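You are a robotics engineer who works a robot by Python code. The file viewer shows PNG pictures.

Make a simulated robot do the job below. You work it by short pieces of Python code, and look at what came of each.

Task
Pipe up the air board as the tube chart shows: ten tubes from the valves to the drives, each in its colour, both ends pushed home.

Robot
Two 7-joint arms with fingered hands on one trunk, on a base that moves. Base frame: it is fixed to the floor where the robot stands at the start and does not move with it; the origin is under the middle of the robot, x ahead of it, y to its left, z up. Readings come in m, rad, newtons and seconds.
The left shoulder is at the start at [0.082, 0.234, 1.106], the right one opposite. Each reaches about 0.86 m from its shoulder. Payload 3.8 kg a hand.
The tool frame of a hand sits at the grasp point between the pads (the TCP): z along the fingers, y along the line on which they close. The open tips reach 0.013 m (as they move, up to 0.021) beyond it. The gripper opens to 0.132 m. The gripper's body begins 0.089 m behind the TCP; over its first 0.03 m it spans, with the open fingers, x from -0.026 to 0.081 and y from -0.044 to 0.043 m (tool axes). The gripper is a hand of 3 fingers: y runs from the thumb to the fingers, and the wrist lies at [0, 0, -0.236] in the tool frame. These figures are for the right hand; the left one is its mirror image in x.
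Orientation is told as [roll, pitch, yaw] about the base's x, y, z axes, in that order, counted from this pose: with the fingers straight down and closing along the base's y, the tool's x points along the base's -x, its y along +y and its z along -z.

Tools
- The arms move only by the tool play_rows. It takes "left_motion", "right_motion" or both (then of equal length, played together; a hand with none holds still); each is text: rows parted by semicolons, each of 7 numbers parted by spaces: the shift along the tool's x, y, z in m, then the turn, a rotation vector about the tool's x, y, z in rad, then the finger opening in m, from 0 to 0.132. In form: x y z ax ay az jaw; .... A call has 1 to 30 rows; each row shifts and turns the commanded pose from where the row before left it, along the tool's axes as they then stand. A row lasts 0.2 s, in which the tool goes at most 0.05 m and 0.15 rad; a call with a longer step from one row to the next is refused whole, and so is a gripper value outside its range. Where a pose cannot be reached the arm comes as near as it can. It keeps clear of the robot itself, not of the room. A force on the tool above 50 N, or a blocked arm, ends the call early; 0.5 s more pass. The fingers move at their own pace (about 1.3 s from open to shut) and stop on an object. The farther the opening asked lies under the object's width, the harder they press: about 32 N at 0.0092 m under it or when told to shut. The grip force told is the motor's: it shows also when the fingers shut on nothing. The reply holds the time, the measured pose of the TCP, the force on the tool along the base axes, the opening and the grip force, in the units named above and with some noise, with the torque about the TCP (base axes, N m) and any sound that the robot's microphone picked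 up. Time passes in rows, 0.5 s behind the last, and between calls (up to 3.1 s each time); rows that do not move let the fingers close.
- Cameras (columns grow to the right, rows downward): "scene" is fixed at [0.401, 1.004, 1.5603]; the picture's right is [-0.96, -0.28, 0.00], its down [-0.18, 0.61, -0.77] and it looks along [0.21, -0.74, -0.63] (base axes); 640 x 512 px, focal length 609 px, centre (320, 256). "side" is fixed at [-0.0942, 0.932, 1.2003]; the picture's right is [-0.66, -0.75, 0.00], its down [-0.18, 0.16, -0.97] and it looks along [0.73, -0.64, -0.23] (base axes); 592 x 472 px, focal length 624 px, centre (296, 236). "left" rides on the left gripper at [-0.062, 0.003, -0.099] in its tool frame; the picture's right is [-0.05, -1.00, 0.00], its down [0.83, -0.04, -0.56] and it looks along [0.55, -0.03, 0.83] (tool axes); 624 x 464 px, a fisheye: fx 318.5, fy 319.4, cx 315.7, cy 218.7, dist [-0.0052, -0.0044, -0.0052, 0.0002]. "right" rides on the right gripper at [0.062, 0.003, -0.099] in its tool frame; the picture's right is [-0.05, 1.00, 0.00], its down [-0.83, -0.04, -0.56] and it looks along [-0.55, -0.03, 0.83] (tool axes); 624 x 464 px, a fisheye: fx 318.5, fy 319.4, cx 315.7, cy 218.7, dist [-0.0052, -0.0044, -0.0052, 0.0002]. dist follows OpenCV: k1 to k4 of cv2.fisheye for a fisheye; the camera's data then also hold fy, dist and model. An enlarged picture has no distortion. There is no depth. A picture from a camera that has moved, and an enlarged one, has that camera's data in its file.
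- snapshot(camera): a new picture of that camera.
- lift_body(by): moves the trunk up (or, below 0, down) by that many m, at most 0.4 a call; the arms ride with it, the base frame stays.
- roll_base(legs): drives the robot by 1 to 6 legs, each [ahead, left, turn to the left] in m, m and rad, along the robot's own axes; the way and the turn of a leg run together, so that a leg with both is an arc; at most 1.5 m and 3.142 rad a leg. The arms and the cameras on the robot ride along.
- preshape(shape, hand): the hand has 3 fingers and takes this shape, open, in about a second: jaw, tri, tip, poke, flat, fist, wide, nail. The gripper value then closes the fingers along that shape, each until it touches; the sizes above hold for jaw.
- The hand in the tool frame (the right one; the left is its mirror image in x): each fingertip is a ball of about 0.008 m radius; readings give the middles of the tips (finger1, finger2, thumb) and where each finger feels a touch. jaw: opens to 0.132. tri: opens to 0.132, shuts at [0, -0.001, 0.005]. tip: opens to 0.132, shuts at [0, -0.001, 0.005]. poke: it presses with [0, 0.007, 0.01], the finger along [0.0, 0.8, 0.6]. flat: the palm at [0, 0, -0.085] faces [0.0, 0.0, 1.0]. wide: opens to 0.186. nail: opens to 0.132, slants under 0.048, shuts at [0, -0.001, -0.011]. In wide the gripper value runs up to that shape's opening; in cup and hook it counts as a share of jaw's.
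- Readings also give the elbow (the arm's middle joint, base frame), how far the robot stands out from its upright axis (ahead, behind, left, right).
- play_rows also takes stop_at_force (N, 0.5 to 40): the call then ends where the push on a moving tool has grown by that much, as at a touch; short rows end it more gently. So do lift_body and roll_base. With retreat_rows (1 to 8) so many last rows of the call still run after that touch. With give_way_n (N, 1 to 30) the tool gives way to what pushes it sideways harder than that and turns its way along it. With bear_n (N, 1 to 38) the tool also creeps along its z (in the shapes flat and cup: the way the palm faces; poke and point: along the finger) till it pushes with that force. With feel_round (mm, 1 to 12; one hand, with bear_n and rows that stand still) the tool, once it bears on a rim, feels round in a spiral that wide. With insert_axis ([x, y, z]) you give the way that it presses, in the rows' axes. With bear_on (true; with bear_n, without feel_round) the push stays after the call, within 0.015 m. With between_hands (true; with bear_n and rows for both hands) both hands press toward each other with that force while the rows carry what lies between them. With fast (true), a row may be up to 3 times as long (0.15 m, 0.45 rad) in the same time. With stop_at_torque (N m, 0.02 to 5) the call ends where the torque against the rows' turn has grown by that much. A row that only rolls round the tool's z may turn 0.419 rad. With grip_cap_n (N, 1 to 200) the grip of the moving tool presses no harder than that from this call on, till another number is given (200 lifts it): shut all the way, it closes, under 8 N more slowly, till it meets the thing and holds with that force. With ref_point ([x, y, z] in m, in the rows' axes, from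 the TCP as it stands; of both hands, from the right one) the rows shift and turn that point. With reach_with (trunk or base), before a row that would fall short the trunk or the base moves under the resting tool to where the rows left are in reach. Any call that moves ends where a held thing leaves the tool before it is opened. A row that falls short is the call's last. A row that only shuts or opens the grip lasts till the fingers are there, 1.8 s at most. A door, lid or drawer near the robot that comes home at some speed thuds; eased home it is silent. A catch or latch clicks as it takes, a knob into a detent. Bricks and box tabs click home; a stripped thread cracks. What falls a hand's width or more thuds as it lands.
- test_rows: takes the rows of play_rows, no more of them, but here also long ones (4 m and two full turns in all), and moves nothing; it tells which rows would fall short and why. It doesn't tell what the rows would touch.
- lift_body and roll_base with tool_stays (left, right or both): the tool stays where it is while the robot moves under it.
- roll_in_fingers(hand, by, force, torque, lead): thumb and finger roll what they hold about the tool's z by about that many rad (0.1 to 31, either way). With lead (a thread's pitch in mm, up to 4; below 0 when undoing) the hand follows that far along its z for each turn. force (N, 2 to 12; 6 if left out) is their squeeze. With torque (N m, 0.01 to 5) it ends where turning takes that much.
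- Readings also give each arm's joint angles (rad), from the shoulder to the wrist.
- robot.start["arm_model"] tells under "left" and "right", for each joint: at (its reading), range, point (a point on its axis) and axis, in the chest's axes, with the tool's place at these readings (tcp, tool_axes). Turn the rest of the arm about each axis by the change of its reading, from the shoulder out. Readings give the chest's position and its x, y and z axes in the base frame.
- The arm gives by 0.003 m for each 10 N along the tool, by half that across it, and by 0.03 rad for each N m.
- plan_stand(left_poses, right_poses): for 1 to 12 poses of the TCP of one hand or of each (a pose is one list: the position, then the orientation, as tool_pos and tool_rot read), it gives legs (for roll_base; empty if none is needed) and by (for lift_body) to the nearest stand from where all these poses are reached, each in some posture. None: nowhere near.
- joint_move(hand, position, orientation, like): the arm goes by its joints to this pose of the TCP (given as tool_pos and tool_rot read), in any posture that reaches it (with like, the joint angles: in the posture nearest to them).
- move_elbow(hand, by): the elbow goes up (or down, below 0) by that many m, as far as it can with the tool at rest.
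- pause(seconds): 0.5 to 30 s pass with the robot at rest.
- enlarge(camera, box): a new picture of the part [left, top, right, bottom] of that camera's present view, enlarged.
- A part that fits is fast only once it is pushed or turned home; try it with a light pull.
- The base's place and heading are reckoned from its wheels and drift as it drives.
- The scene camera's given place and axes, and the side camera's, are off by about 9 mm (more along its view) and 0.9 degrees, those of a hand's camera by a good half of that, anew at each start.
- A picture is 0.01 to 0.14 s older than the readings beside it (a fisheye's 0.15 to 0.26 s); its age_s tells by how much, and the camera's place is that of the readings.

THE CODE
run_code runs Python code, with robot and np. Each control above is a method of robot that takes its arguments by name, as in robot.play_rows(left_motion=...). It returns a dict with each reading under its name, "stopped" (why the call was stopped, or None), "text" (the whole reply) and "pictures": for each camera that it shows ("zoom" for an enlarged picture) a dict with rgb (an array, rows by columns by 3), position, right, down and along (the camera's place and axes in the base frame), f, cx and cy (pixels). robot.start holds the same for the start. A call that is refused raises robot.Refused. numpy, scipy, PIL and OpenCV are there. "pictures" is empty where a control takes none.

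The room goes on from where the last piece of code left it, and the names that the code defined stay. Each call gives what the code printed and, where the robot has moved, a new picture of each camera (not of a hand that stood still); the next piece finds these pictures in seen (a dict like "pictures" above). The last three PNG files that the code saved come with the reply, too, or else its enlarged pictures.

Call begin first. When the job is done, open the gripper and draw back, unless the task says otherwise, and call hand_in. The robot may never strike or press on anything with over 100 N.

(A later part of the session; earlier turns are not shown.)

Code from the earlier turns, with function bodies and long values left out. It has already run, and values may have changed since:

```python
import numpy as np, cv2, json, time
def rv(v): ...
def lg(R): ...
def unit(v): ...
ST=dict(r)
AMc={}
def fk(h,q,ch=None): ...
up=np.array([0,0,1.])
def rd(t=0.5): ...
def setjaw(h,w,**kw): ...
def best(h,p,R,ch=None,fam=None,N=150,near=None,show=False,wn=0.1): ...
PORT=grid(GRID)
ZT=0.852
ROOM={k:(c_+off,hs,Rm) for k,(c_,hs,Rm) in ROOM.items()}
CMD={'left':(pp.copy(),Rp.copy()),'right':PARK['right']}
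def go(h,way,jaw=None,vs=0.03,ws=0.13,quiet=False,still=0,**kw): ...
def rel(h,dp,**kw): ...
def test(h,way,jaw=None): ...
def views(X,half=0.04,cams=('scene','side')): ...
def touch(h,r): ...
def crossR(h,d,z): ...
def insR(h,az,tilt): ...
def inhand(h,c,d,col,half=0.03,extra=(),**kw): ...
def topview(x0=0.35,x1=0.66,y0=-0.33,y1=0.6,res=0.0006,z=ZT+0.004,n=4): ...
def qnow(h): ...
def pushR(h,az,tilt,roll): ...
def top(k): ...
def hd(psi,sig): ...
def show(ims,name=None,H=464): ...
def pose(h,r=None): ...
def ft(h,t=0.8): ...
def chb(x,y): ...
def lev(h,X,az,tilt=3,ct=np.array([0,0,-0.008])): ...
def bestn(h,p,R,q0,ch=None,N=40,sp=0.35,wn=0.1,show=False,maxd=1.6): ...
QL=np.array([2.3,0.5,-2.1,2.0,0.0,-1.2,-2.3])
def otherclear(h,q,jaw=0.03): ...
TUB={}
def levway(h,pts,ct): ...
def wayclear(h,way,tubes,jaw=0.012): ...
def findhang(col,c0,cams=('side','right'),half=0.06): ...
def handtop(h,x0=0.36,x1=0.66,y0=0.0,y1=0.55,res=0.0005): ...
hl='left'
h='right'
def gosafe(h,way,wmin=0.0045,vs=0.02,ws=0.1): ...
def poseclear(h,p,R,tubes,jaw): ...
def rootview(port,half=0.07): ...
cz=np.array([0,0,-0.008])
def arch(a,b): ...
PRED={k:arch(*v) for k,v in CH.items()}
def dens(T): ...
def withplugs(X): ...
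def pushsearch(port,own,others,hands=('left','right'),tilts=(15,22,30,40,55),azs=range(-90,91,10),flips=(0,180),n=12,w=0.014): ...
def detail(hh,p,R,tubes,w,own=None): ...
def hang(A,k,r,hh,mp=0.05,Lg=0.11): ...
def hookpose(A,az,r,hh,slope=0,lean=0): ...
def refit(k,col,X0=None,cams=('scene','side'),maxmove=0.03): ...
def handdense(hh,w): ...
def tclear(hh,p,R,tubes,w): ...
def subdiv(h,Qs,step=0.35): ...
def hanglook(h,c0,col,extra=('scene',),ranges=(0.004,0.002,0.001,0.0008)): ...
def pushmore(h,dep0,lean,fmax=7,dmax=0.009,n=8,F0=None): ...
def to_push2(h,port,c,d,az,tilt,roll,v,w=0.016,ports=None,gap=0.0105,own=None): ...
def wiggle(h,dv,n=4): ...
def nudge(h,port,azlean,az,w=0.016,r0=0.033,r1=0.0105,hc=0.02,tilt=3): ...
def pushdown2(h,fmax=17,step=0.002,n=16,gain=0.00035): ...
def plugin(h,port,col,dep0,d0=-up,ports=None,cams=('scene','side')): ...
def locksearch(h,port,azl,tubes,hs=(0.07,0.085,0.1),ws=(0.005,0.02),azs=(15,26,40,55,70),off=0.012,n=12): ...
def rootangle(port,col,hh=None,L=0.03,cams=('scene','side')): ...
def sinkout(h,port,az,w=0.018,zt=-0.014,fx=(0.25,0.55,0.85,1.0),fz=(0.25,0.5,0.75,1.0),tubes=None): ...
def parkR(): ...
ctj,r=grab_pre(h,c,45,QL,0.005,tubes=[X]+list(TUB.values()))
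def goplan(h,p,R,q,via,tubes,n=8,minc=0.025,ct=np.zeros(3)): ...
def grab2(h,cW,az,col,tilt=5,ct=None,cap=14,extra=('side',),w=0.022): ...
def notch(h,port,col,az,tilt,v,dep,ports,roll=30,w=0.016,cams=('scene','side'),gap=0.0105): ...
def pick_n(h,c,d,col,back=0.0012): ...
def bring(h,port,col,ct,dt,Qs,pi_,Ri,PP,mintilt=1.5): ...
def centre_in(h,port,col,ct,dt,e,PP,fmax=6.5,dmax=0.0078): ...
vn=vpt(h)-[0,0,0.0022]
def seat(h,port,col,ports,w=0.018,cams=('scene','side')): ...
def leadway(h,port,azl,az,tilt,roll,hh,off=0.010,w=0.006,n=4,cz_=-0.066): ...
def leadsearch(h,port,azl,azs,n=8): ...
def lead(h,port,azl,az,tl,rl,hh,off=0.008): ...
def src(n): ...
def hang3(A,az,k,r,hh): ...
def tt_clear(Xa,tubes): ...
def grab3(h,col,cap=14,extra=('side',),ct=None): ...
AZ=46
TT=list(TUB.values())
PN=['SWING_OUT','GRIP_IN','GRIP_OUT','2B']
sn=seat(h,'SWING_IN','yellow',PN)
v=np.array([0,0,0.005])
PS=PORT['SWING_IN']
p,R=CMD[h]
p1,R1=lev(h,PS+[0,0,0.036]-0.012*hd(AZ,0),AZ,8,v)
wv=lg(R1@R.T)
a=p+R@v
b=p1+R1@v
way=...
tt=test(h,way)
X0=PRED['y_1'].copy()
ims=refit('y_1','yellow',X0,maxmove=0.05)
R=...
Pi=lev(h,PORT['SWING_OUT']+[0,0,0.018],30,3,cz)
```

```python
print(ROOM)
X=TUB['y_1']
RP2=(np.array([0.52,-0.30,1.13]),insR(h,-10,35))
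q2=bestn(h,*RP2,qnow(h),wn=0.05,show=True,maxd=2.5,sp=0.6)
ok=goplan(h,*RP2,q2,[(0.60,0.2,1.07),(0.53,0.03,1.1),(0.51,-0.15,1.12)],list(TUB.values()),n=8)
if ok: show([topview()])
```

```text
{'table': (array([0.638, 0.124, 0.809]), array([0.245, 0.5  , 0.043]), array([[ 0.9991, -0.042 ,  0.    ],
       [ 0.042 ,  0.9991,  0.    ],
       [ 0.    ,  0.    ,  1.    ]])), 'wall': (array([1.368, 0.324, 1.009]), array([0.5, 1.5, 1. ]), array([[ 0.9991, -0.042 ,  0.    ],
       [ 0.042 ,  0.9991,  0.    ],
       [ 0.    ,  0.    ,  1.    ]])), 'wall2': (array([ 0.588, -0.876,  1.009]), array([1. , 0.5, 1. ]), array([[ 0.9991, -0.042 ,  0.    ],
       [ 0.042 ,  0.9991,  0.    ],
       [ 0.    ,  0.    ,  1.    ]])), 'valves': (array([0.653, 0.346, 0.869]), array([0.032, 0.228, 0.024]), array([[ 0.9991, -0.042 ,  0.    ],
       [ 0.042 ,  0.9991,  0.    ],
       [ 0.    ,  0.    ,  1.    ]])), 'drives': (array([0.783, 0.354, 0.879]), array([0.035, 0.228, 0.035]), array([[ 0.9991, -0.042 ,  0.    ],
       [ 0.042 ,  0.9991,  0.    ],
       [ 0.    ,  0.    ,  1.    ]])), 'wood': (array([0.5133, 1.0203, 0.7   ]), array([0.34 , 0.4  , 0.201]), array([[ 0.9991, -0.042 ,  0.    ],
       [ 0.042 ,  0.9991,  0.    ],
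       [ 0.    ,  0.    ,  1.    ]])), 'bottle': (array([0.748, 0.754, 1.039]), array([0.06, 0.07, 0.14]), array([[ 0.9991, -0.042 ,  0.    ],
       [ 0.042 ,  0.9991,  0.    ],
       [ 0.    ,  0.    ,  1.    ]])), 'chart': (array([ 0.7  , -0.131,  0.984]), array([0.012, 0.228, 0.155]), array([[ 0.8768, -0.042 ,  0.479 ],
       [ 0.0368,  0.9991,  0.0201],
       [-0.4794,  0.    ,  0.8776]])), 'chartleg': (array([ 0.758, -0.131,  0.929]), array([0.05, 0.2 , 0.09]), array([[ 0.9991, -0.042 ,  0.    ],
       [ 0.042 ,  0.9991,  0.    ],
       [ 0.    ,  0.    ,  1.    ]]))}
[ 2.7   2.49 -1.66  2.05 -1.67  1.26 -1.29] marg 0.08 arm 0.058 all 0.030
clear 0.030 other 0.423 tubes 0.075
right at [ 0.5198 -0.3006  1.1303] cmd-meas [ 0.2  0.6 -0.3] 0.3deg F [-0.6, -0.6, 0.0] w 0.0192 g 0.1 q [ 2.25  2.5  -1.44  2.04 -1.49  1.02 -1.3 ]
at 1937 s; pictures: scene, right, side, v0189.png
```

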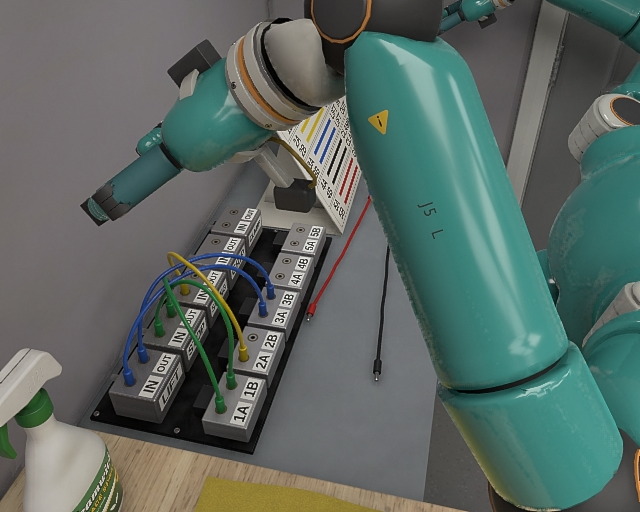

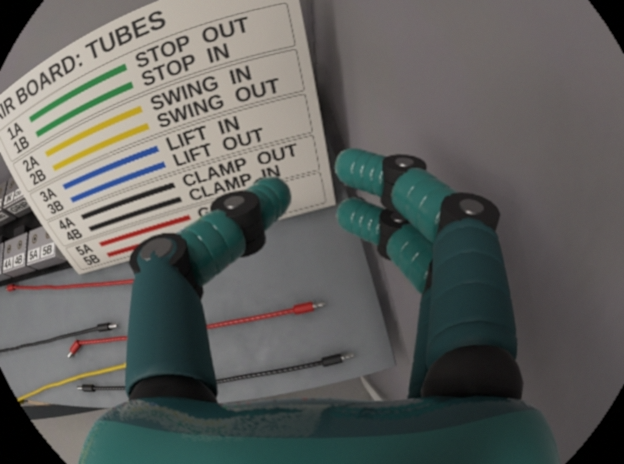

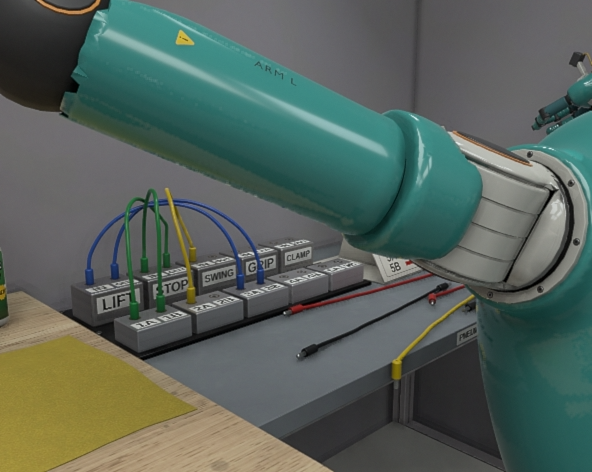

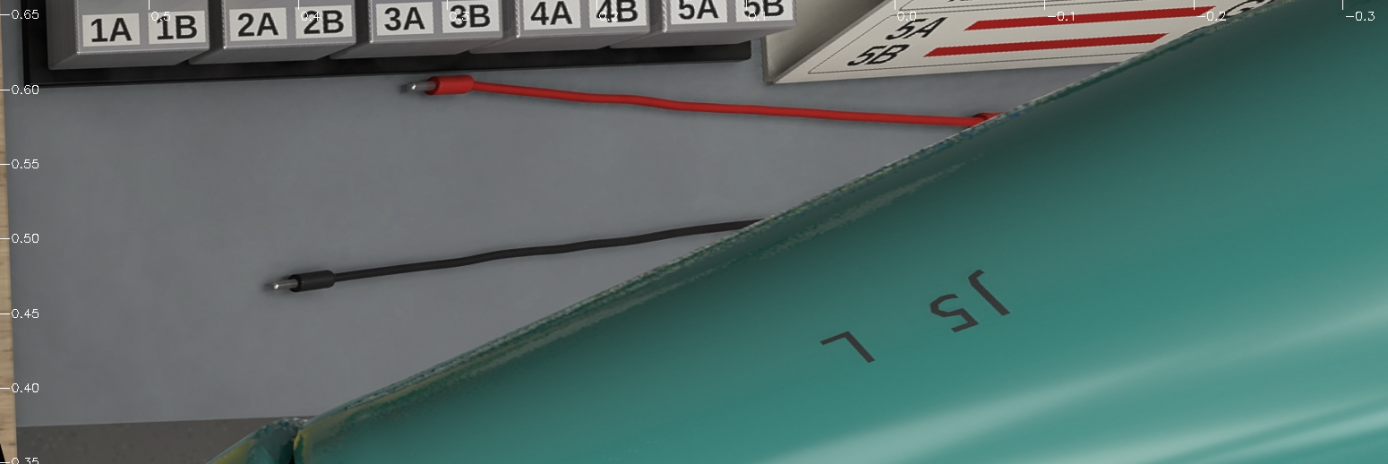

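```python
c=np.array([0.46,-0.02,0.858]); d=unit([0.1,-1,0]); R=crossR(hl,d,-up); pp=np.array([c[0],c[1],ZT-0.003])
qd=best(hl,pp,R,fam=-1,near=qnow(hl),wn=0.03,show=True); q=best(hl,pp+[0,0,0.09],R,fam=-1,near=qd,wn=0.2,show=True)
print(otherclear(hl,q),otherclear(hl,qd))
setjaw(hl,0.018,grip_cap_n=200)
ok=goplan(hl,pp+[0,0,0.09],R,q,[(0.56,0.45,1.2),(0.5,0.2,1.05)],list(TUB.values()),n=6)
if ok:
    rd(); show([handtop(hl,0.38,0.62,-0.15,0.2,0.0004)])
```

```text
left [ 2.12 -0.26 -1.22  0.8   1.48 -1.58 -1.55] marg 0.14 clear 0.034 elbow [0.41 0.27 1.09]
left [ 2.27 -0.24 -1.05  0.77  1.5  -1.73 -1.57] marg 0.17 clear 0.017 elbow [0.4  0.27 1.13]
0.1824659545521519 0.19129521495593615
clear 0.090 other 0.181 tubes 0.162
left at [ 0.4588 -0.0196  0.9381] cmd-meas [ 1.2 -0.4  0.9] 0.3deg F [-0.1, 0.0, 0.3] w 0.0177 g 0.0 q [ 2.24 -0.25 -1.04  0.75  1.47 -1.73 -1.58]
at 1948 s; pictures: scene, left, side, v0190.png
```

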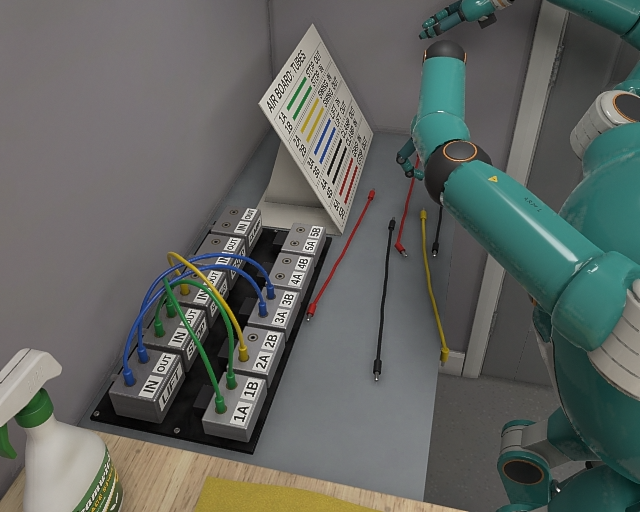

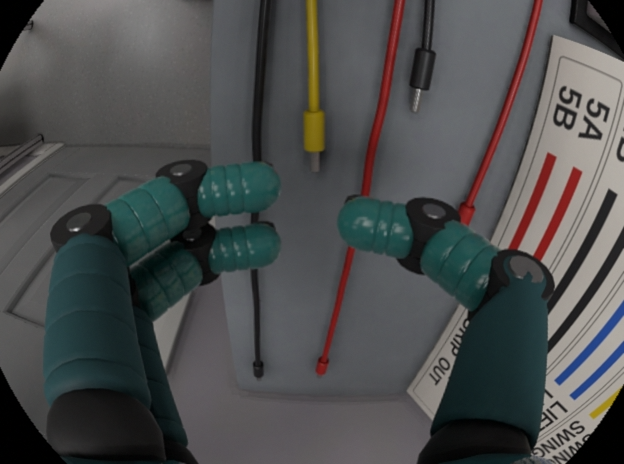

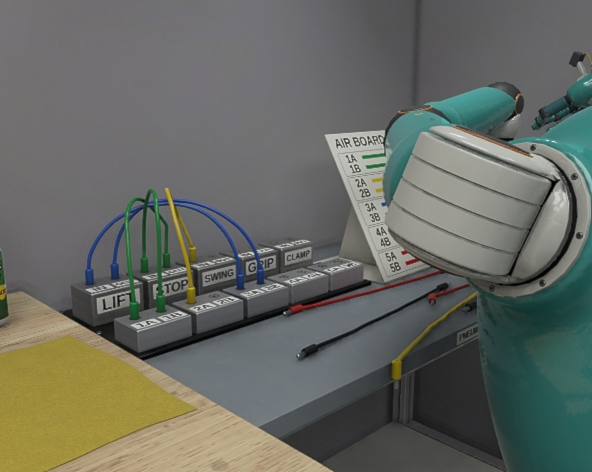

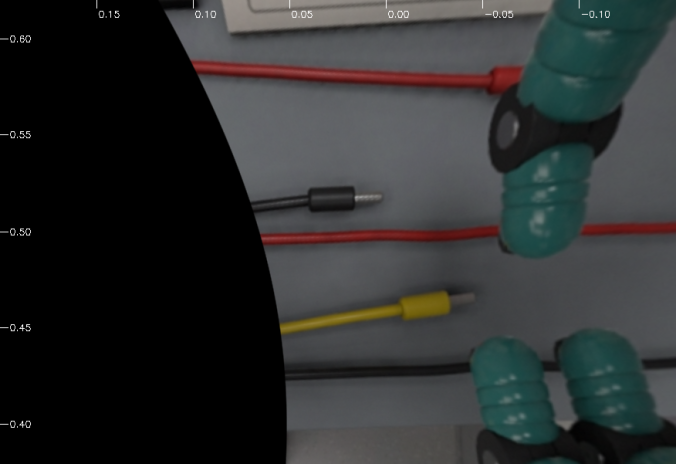

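```python
c=np.array([0.4615,-0.020,0.856]); d=unit([0.12,-1,0])
print(test(hl,(np.array([c[0],c[1],ZT-0.008]),crossR(hl,d,-up)))[:200])
ctl,dtl,ims=pick_n(hl,c,d,'yellow'); show(ims)
```

```text
every row is in reach
plug yellow [ 0.4632 -0.0199  0.8581] [ 0.1425 -0.9898 -0.0049] inl 52 / 56 
shift [1.6521 0.0507 2.102 ]
probe 13.9 of 24.0 mm stopped F [1.0, -0.1, 1.4] touch None []
tips z-zs [8.9 8.4 9.2] tcp z-zs -2.9
w 0.0057 14.8 [[-0.0119, 0.0097, -0.0106], [0.0122, 0.0099, -0.0109], [0.0, -0.0135, -0.0119]] [[-0.0083, 0.0055, -0.0091], [0.011, 0.0058, -0.0089], [-0.0002, -0.0073, -0.009]]
plug yellow [ 0.0016 -0.0016 -0.0081] [ 0.9991 -0.0372 -0.0204] inl 37 / 42 
[ 1.6 -1.6 -8.1] [ 0.999 -0.037 -0.02 ]
at 1956 s; pictures: scene, left, side, v0191.png
```

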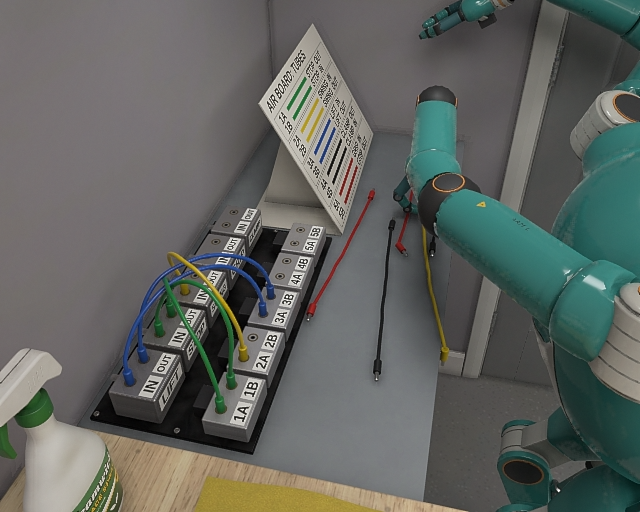

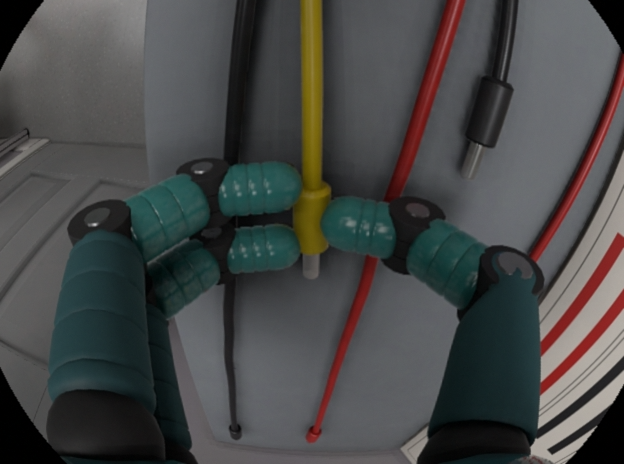

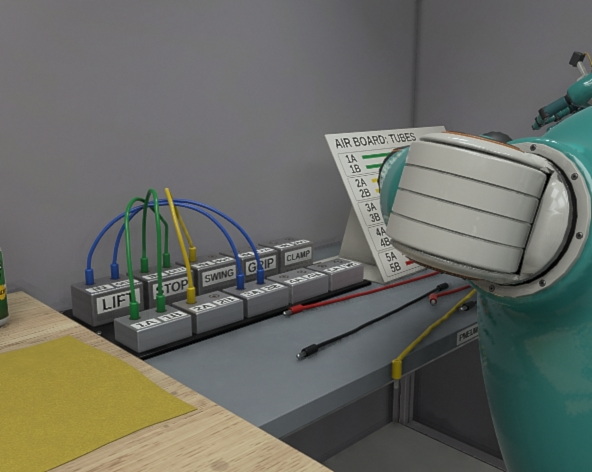

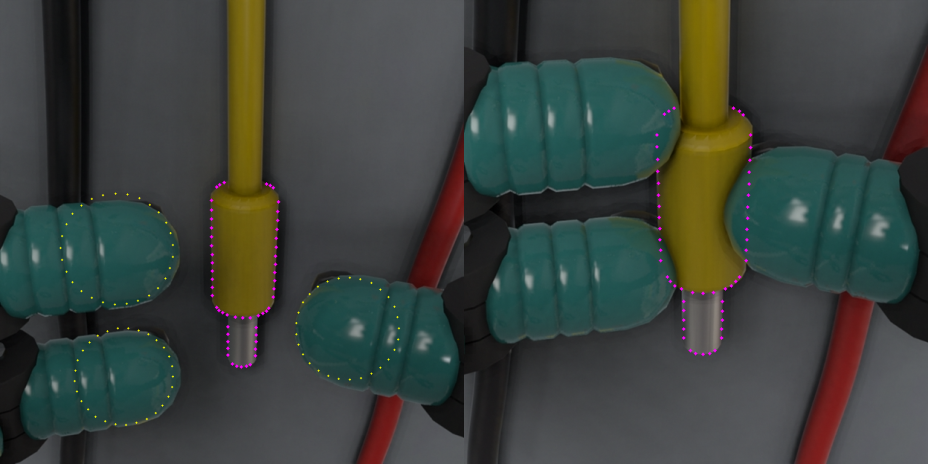

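```python
def liftR(az,dn): return crossR('left',hd(az,-(90-dn)),hd(az,dn))
def lpose(Xp,az,dn,ct_=None):
    R=liftR(az,dn); return np.array(Xp,float)-R@(ctl if ct_ is None else ct_),R
way=[lpose(*s) for s in [([0.465,-0.005,0.95],-82,80),([0.48,0.06,1.05],-76,66),([0.50,0.15,1.13],-66,52),([0.51,0.22,1.19],-58,42)]]
tt=test(hl,way); print(tt[:400]); ims=[]
for P in way: 
    q=bestn(hl,*P,qnow(hl),show=True); print(otherclear(hl,q))
if 'every row' in tt:
    for P in way:
        go(hl,P,vs=0.01,ws=0.06,quiet=True); F,T=ft(hl,0.5); print(F,ST[hl+'_grip_width']); ims.append(views(np.array([0.45,0.25,0.93]),0.15,('side',))[0]['rgb'])
        if np.linalg.norm(F)>2 or ST[hl+'_grip_width']<0.004: break
    show(ims)
```

```text
every row is in reach
[ 2.16 -0.02 -1.12  1.17  1.53 -1.55 -1.36] marg 0.38 arm 0.066 all 0.091
0.2180363317829094
[ 2.16  0.34 -1.    1.6   1.56 -1.49 -1.13] marg 0.52 arm 0.122 all 0.166
0.23577912530279999
[ 2.07  0.64 -0.77  1.93  1.52 -1.5  -0.94] marg 0.50 arm 0.129 all 0.176
0.29262532507429917
[ 2.01  0.81 -0.56  2.08  1.5  -1.55 -0.84] marg 0.44 arm 0.139 all 0.162
0.34663263945079265
[-0.21  0.01  0.06] 0.0053
[ 0.12 -0.08 -0.2 ] 0.0053
[-0.33 -0.06 -0.55] 0.0053
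[ 0.13 -0.03 -0.09] 0.0054
at 1969 s; pictures: scene, left, side, v0192.png
```

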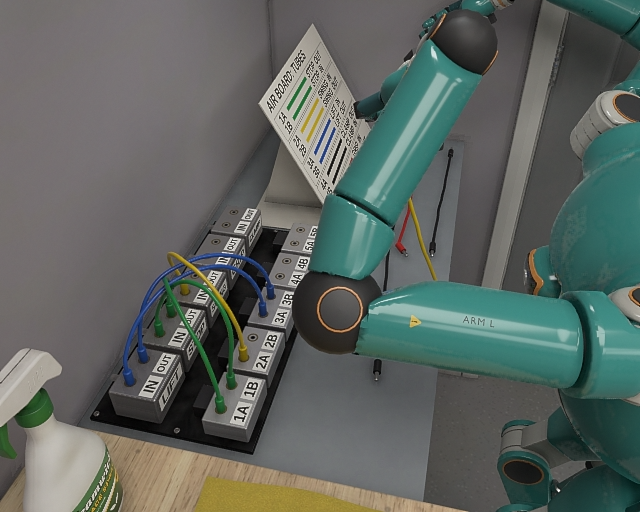

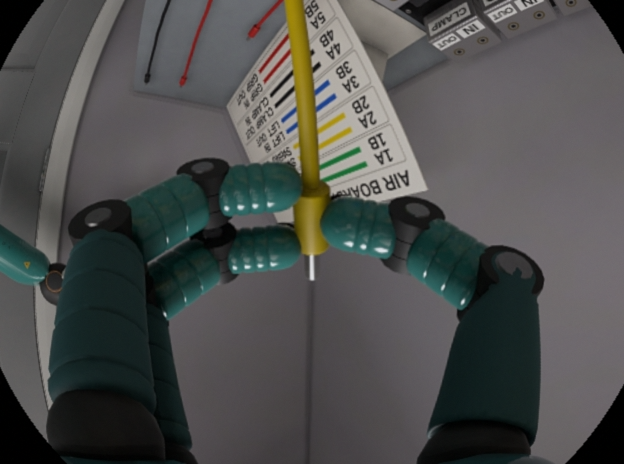

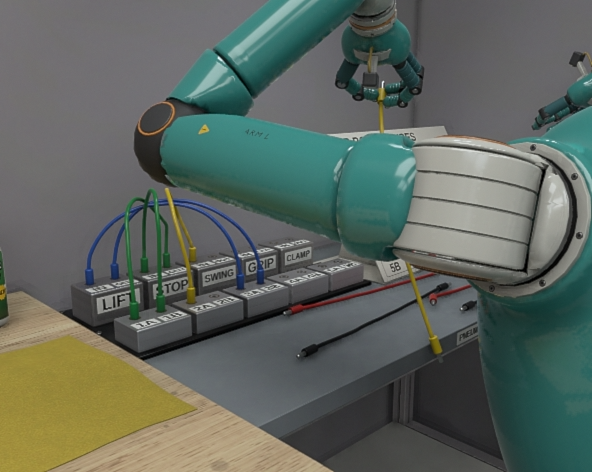

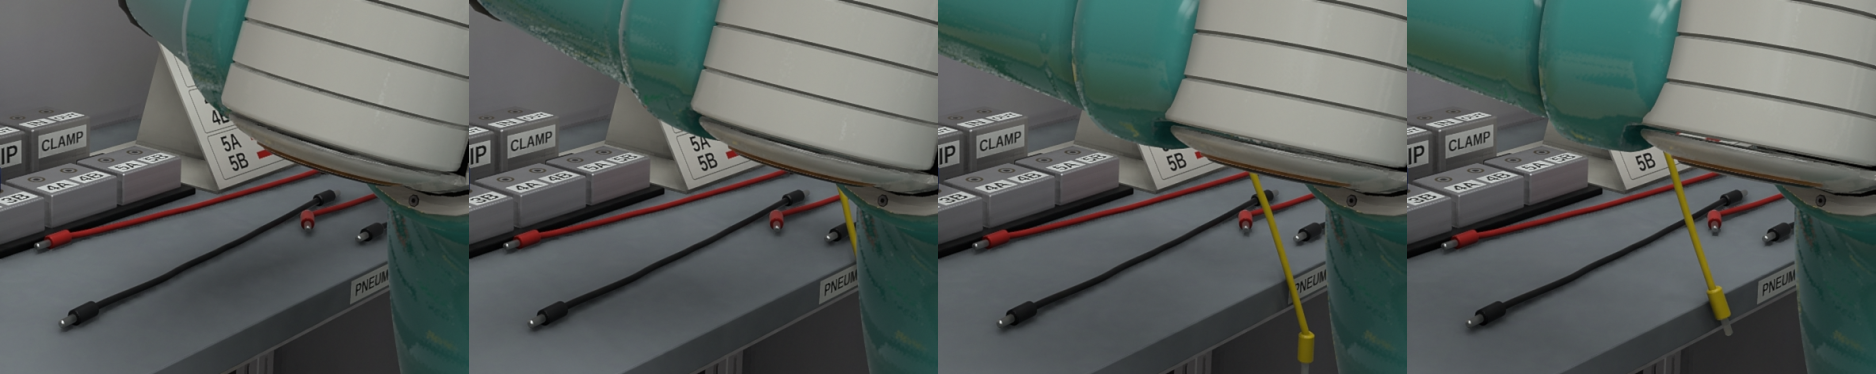

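```python
way=[lpose(*s) for s in [([0.455,0.235,1.195],-58,40),([0.43,0.24,1.225],-58,36),([0.43,0.24,1.28],-56,32)]]
tt=test(hl,way); print(tt[:400]); ims=[]
for P in way: 
    q=bestn(hl,*P,qnow(hl),show=True)
if 'every row' in tt:
    for P in way:
        go(hl,P,vs=0.005,ws=0.04,quiet=True); F,T=ft(hl,0.5); print(F,ST[hl+'_grip_width'],np.round(fk(hl,qnow(hl))[2][3],3)); ims.append(views(np.array([0.42,0.25,0.9]),0.1,('side',))[0]['rgb'])
        if np.linalg.norm(F)>2 or ST[hl+'_grip_width']<0.004: break
    for i in range(2): rd(0.5); ims.append(views(np.array([0.42,0.25,0.9]),0.1,('side',))[0]['rgb'])
    show(ims)
```

```text
every row is in reach
[ 1.97  0.71 -0.38  2.24  1.5  -1.74 -0.67] marg 0.27 arm 0.101 all 0.163
[ 2.04  0.73 -0.32  2.28  1.53 -1.75 -0.6 ] marg 0.24 arm 0.097 all 0.167
[ 2.19  0.83 -0.38  2.18  1.58 -1.65 -0.6 ] marg 0.34 arm 0.121 all 0.182
[-0.3  -0.06 -0.39] 0.0049 [0.483 0.592 1.166]
[-0.24 -0.08 -0.36] 0.0049 [0.478 0.593 1.188]
[-0.01 -0.17 -0.62] 0.0049 [0.469 0.586 1.221]
at 1980 s; pictures: scene, left, side, v0193.png
```

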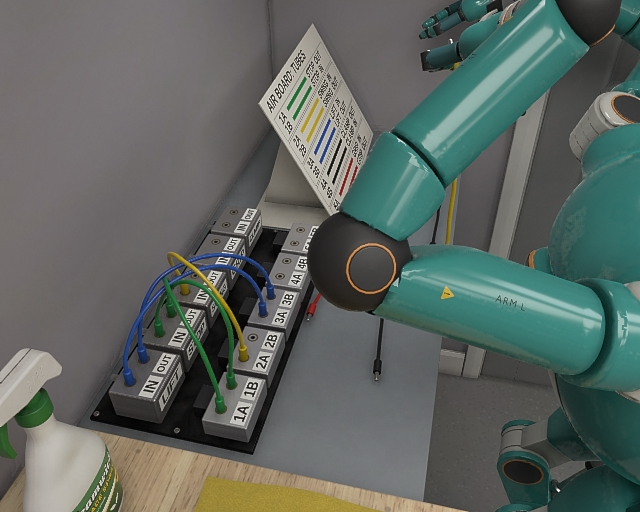

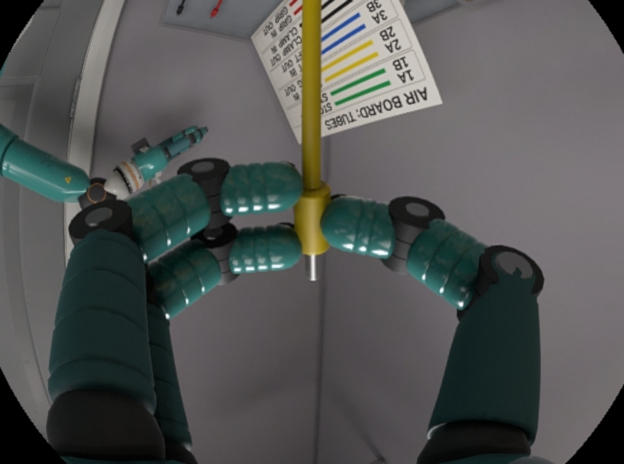

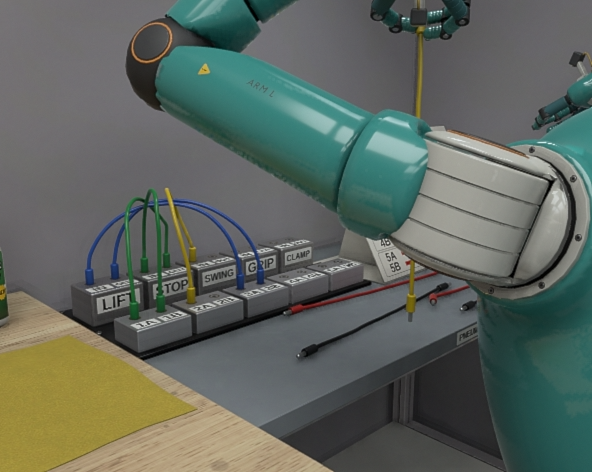

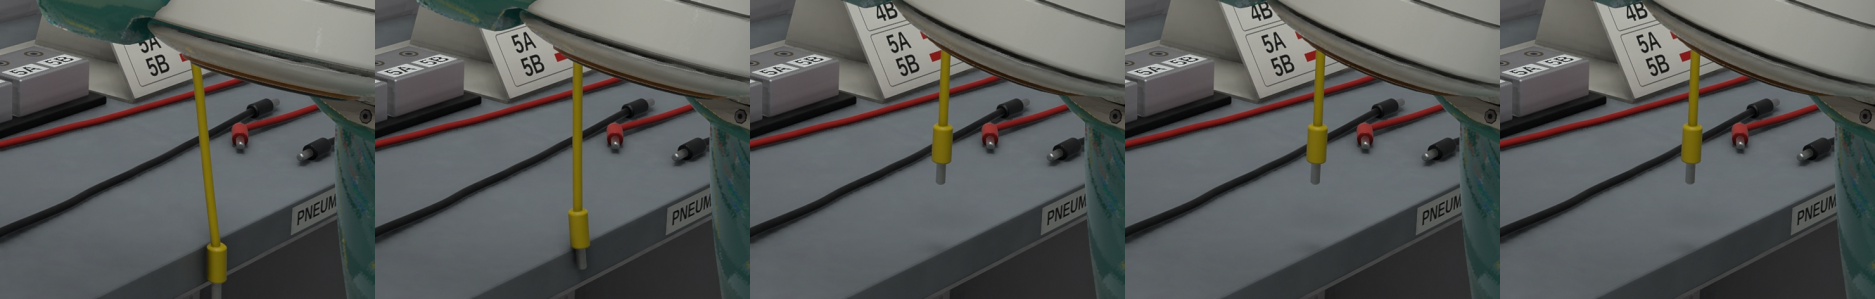

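```python
c3,d3,im=inhand(hl,ctl,dtl,'yellow',ranges=(0.002,0.001,0.0008),prior=lambda c,d:[(c[2]+0.008)*300])
way=[lpose(*s) for s in [([0.46,0.235,1.345],-50,28),([0.60,0.23,1.362],-38,22),([0.735,0.235,1.362],-28,18)]]
tt=test(hl,way); print(tt[:400])
for P in way: 
    q=bestn(hl,*P,qnow(hl),show=True)
if 'every row' in tt:
    ok=gosafe(hl,way,wmin=0.004,vs=0.008,ws=0.04); rd(2.0)
    c,ims=findhang('yellow',np.array([0.715,0.25,0.997]),cams=('side','scene'),half=0.06); print(c); show(im+ims)
```

```text
plug yellow [ 0.0019 -0.002  -0.008 ] [ 0.9969 -0.0787 -0.0092] inl 31 / 44 
every row is in reach
[ 2.42  0.97 -0.61  1.99  1.6  -1.49 -0.64] marg 0.51 arm 0.159 all 0.205
[ 2.29  0.82 -0.61  1.74  1.21 -1.51 -0.78] marg 0.50 arm 0.180 all 0.195
[ 2.19  0.62 -0.54  1.39  0.85 -1.42 -0.99] marg 0.59 arm 0.162 all 0.114
4.9 4.9 4.9 
blob [0.7055 0.239  0.9944] [0.0005 0.0005]
plug yellow [0.7044 0.2403 0.9951] [-0.0109  0.0012 -0.9999] inl 109 / 110 
[0.7044 0.2403 0.9951]
at 1992 s; pictures: scene, left, side, v0194.png
```

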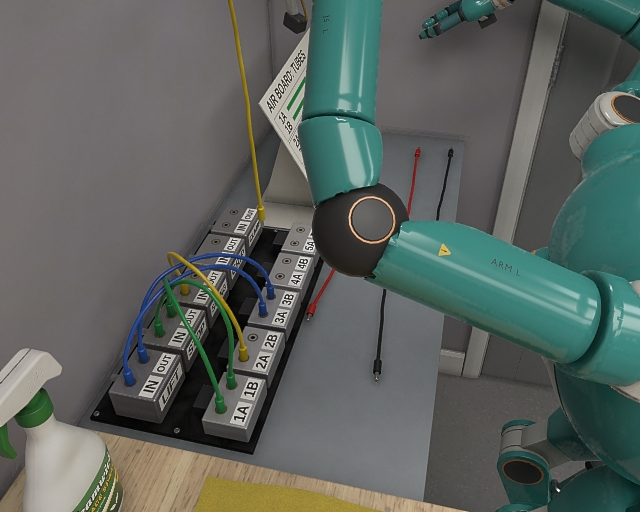

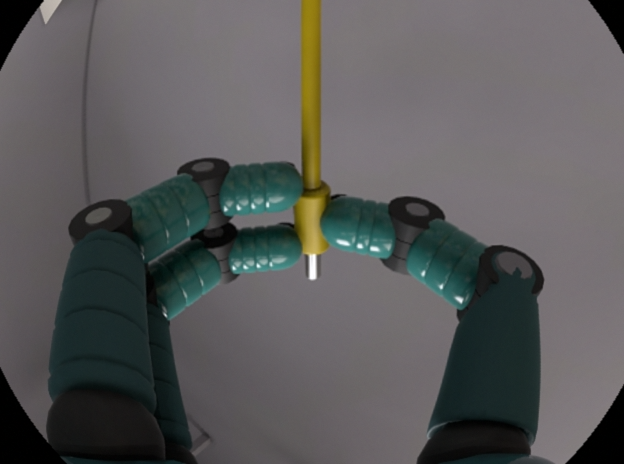

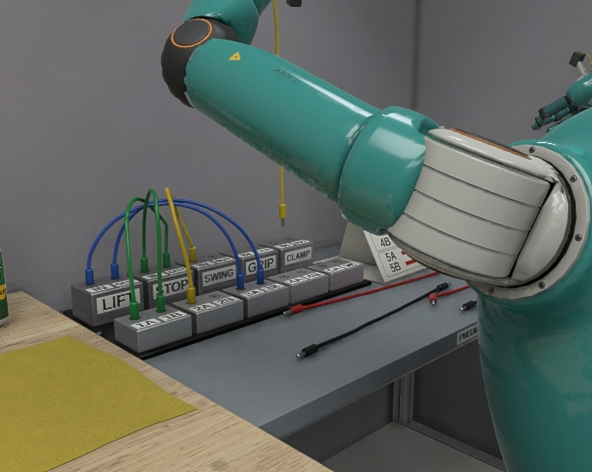

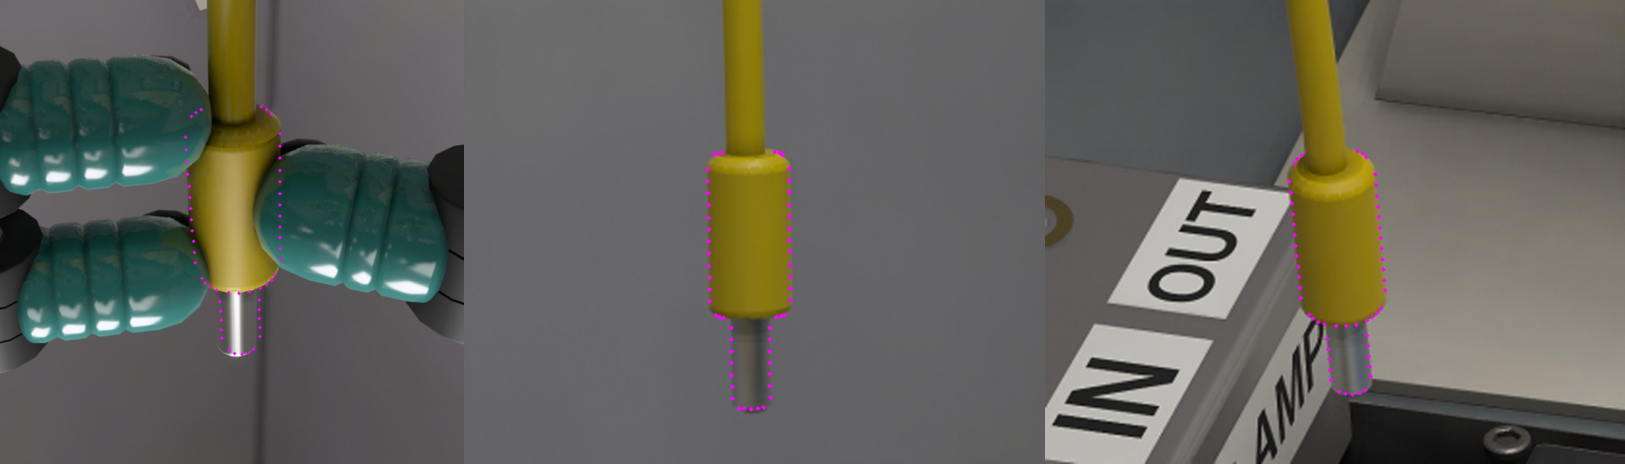

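```python
AZ=30; cL=CMD[hl][0]+CMD[hl][1]@ctl
Xh=np.array([c+(cL-c)*s for s in np.linspace(-0.07,1,25)])
p_,R_=lev(h,c,AZ,5,ctj); pa=p_-0.04*R_[:,2]; qa=bestn(h,pa,R_,QL,wn=0.03,show=True)
setjaw(h,0.03)
ok=goplan(h,pa,R_,qa,[(0.51,-0.15,1.12),(0.53,0.03,1.09),(0.585,0.16,1.03)],[Xh]+list(TUB.values()),n=8)
if ok:
    rd(1.0); p,R=pose(h); c1,ims=hanglook(h,R.T@(c-p),'yellow',extra=('side',),ranges=(0.006,0.004,0.002,0.001))
    if np.linalg.norm(c1-R.T@(c-p))<0.006:
        cW=CMD[h][0]+CMD[h][1]@c1
        go(h,[lev(h,cW-0.02*hd(AZ,0),AZ,5,ctj),lev(h,cW,AZ,5,ctj)],vs=0.008,quiet=True); setjaw(h,0.022)
        ct,dt,ims=grab3(h,'yellow'); print(ct,dt)
    show(ims)
```

```text
[ 2.39  1.05 -2.3   2.31 -0.39 -1.17 -2.3 ] marg 0.20 arm 0.128 all 0.056
clear 0.028 other 0.238 tubes 0.035
right at [0.6651 0.218  1.0004] cmd-meas [ 0.9 -0.5  0.6] 0.3deg F [1.0, 0.3, 0.1] w 0.031 g 0.0 q [ 2.34  1.06 -2.26  2.3  -0.4  -1.15 -2.33]
plug in tool [-3.   3.2 49. ]
at 2004 s; pictures: scene, right, side, v0195.png
```

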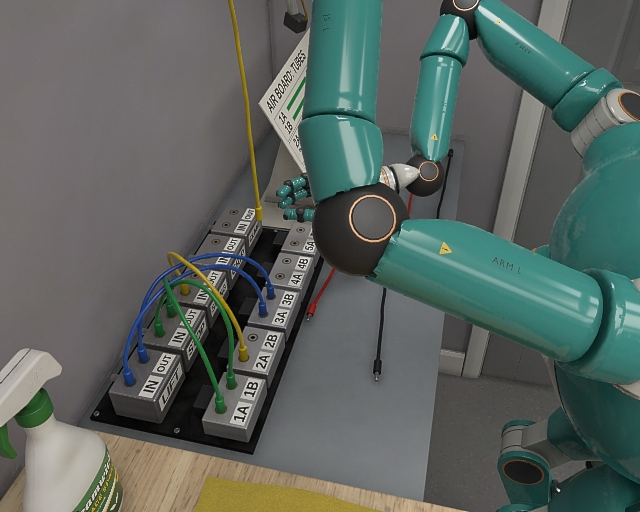

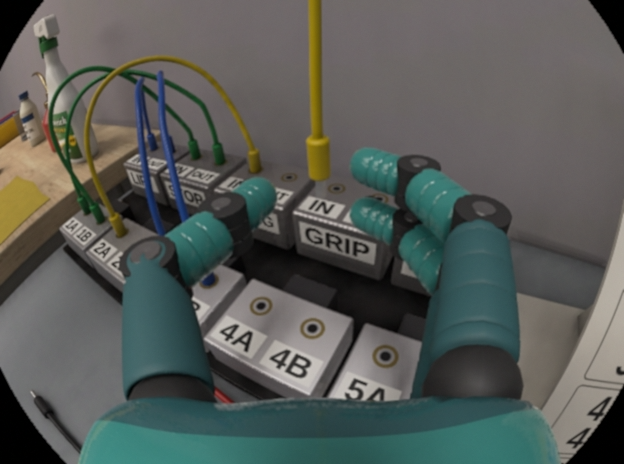

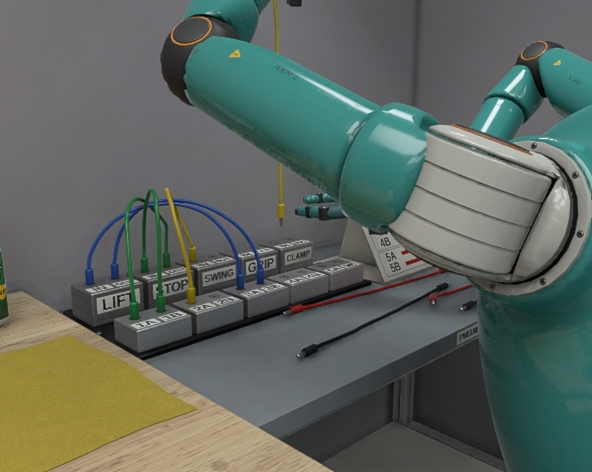

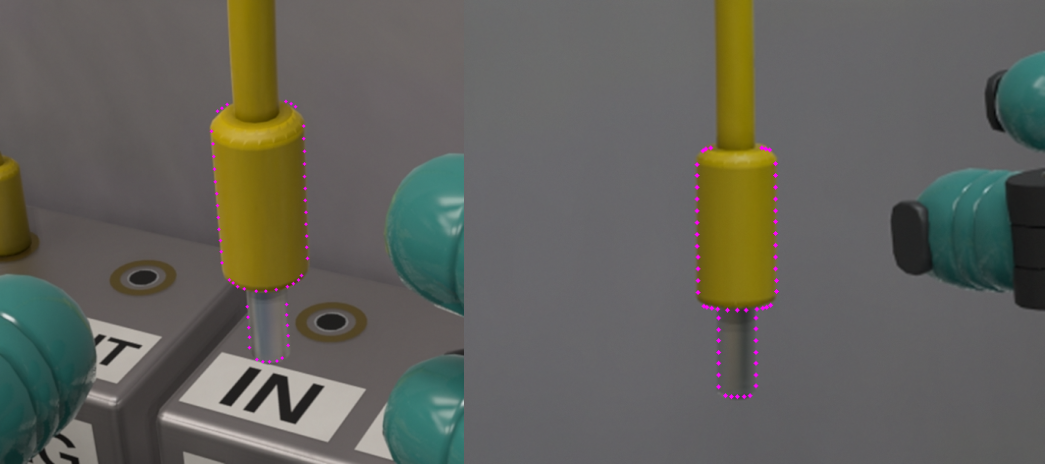

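```python
cW=CMD[h][0]+CMD[h][1]@c1
go(h,[lev(h,cW-0.02*hd(AZ,0),AZ,5,ctj),lev(h,cW,AZ,5,ctj)],vs=0.008,quiet=True); setjaw(h,0.022)
ct,dt,ims=grab3(h,'yellow'); print(ct,dt); show(ims); print(ft(hl)[0],ft(h)[0])
```

```text
plug in tool [-0.7  0.2  3.9]
plug in tool [-0.7  0.1  3.9]
plug in tool [-2.8 -1.6  5.6]
plug in tool [-2.8 -1.6  5.6]
plug in tool [-1.2 -0.7  3.5]
plug in tool [-1.2 -0.7  3.5]
plug in tool [-1.8  0.5  3.8]
plug in tool [-1.7  0.5  3.8]
None None
[ 0.22  0.09 -0.39] [0.24 0.05 0.11]
at 2016 s; pictures: scene, right, side, v0196.png
```

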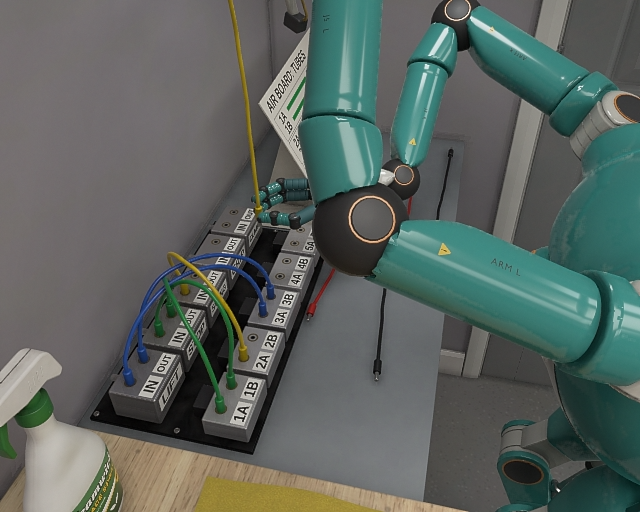

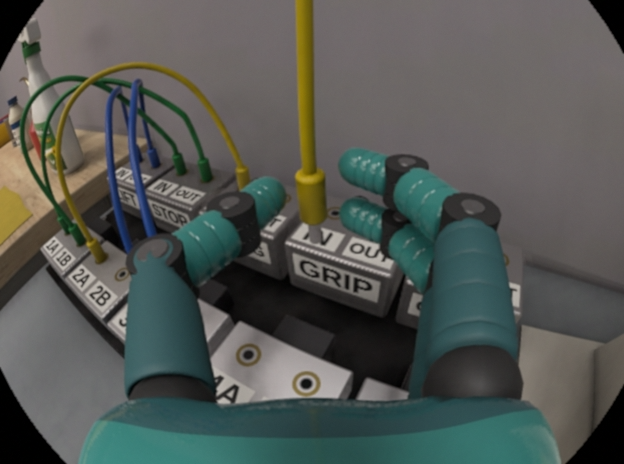

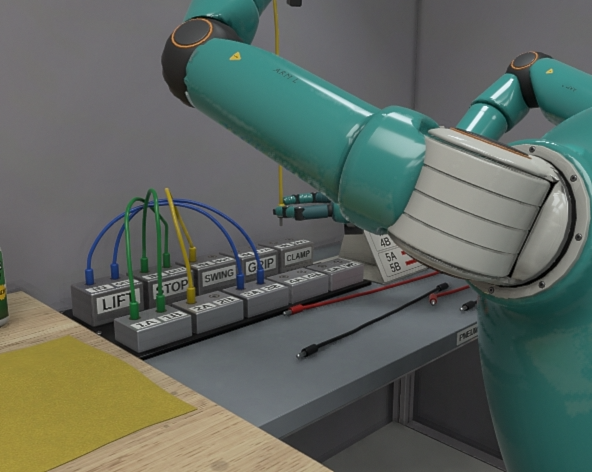

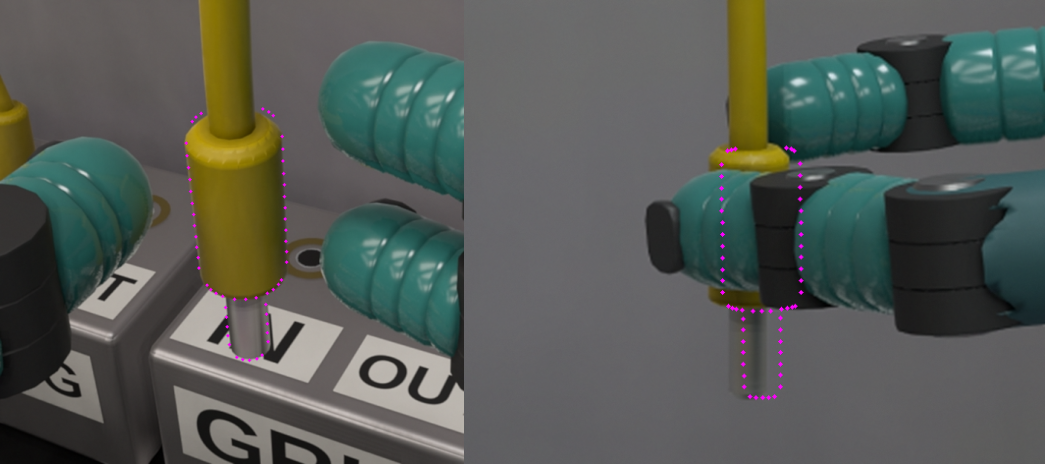

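```python
def grab3(h,col,cap=14,extra=('side',),ct=None,tol=0.0009):
    sx=1 if h=='right' else -1; ct=np.array([-0.002*sx,-0.0005,0.0048]) if ct is None else ct; R=CMD[h][1]
    for it in range(3):
        cs=[]
        for j in range(3):
            rd(0.5); p,Rm=pose(h)
            c1,d1,ims=inhand(h,ct,Rm.T@-up,col,extra=extra,ranges=(0.004,0.003,0.002,0.001),prior=lambda c,d:(Rm@d)[:2]*200,verbose=False); cs.append(c1)
        c1=np.median(cs,0); print(np.round(np.array(cs)*1e3,1).tolist()); dv=np.linalg.norm((c1-ct)*[0.7,0.5,1])
        if dv<tol*(1+0.25*it): break
        if dv>0.005: return None,None,ims
        rel(h,R@(c1-ct)*0.6,vs=0.002,quiet=True)
    else: return None,None,ims
    setjaw(h,0.0,grip_cap_n=5); setjaw(h,0.0,grip_cap_n=cap); r=rd(1.0); print('w',ST[h+'_grip_width'],ST[h+'_grasp_force'],touch(h,r))
    c3,d3,ims2=inhand(h,ct,R.T@-up,col,ranges=(0.002,0.001,0.0008),prior=lambda c,d:[(c[2]-ct[2])*300,(d[2]-(R.T@-up)[2])*20])
    return c3,d3,ims+ims2
ct,dt,ims=grab3(h,'yellow'); print(ct,dt); show(ims); print(ft(hl)[0],ft(h)[0])
```

```text
[[-2.8, -0.3, 6.8], [-2.8, -0.3, 6.9], [-3.1, -0.4, 7.2]]
[[-2.3, -0.1, 4.1], [-2.4, -0.2, 4.1], [-2.4, -0.2, 4.0]]
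w 0.004 13.9 [[0.0087, 0.0055, 0.0051], [-0.012, 0.0046, 0.0066], [0.0002, -0.0074, 0.0049]]
plug yellow [-0.0046 -0.0005  0.007 ] [-0.9928 -0.0823  0.087 ] inl 36 / 43 
[-0.0046 -0.0005  0.007 ] [-0.9928 -0.0823  0.087 ]
[-0.13 -0.01 -0.37] [ 0.08 -0.28  0.57]
at 2028 s; pictures: scene, right, side, v0197.png
```

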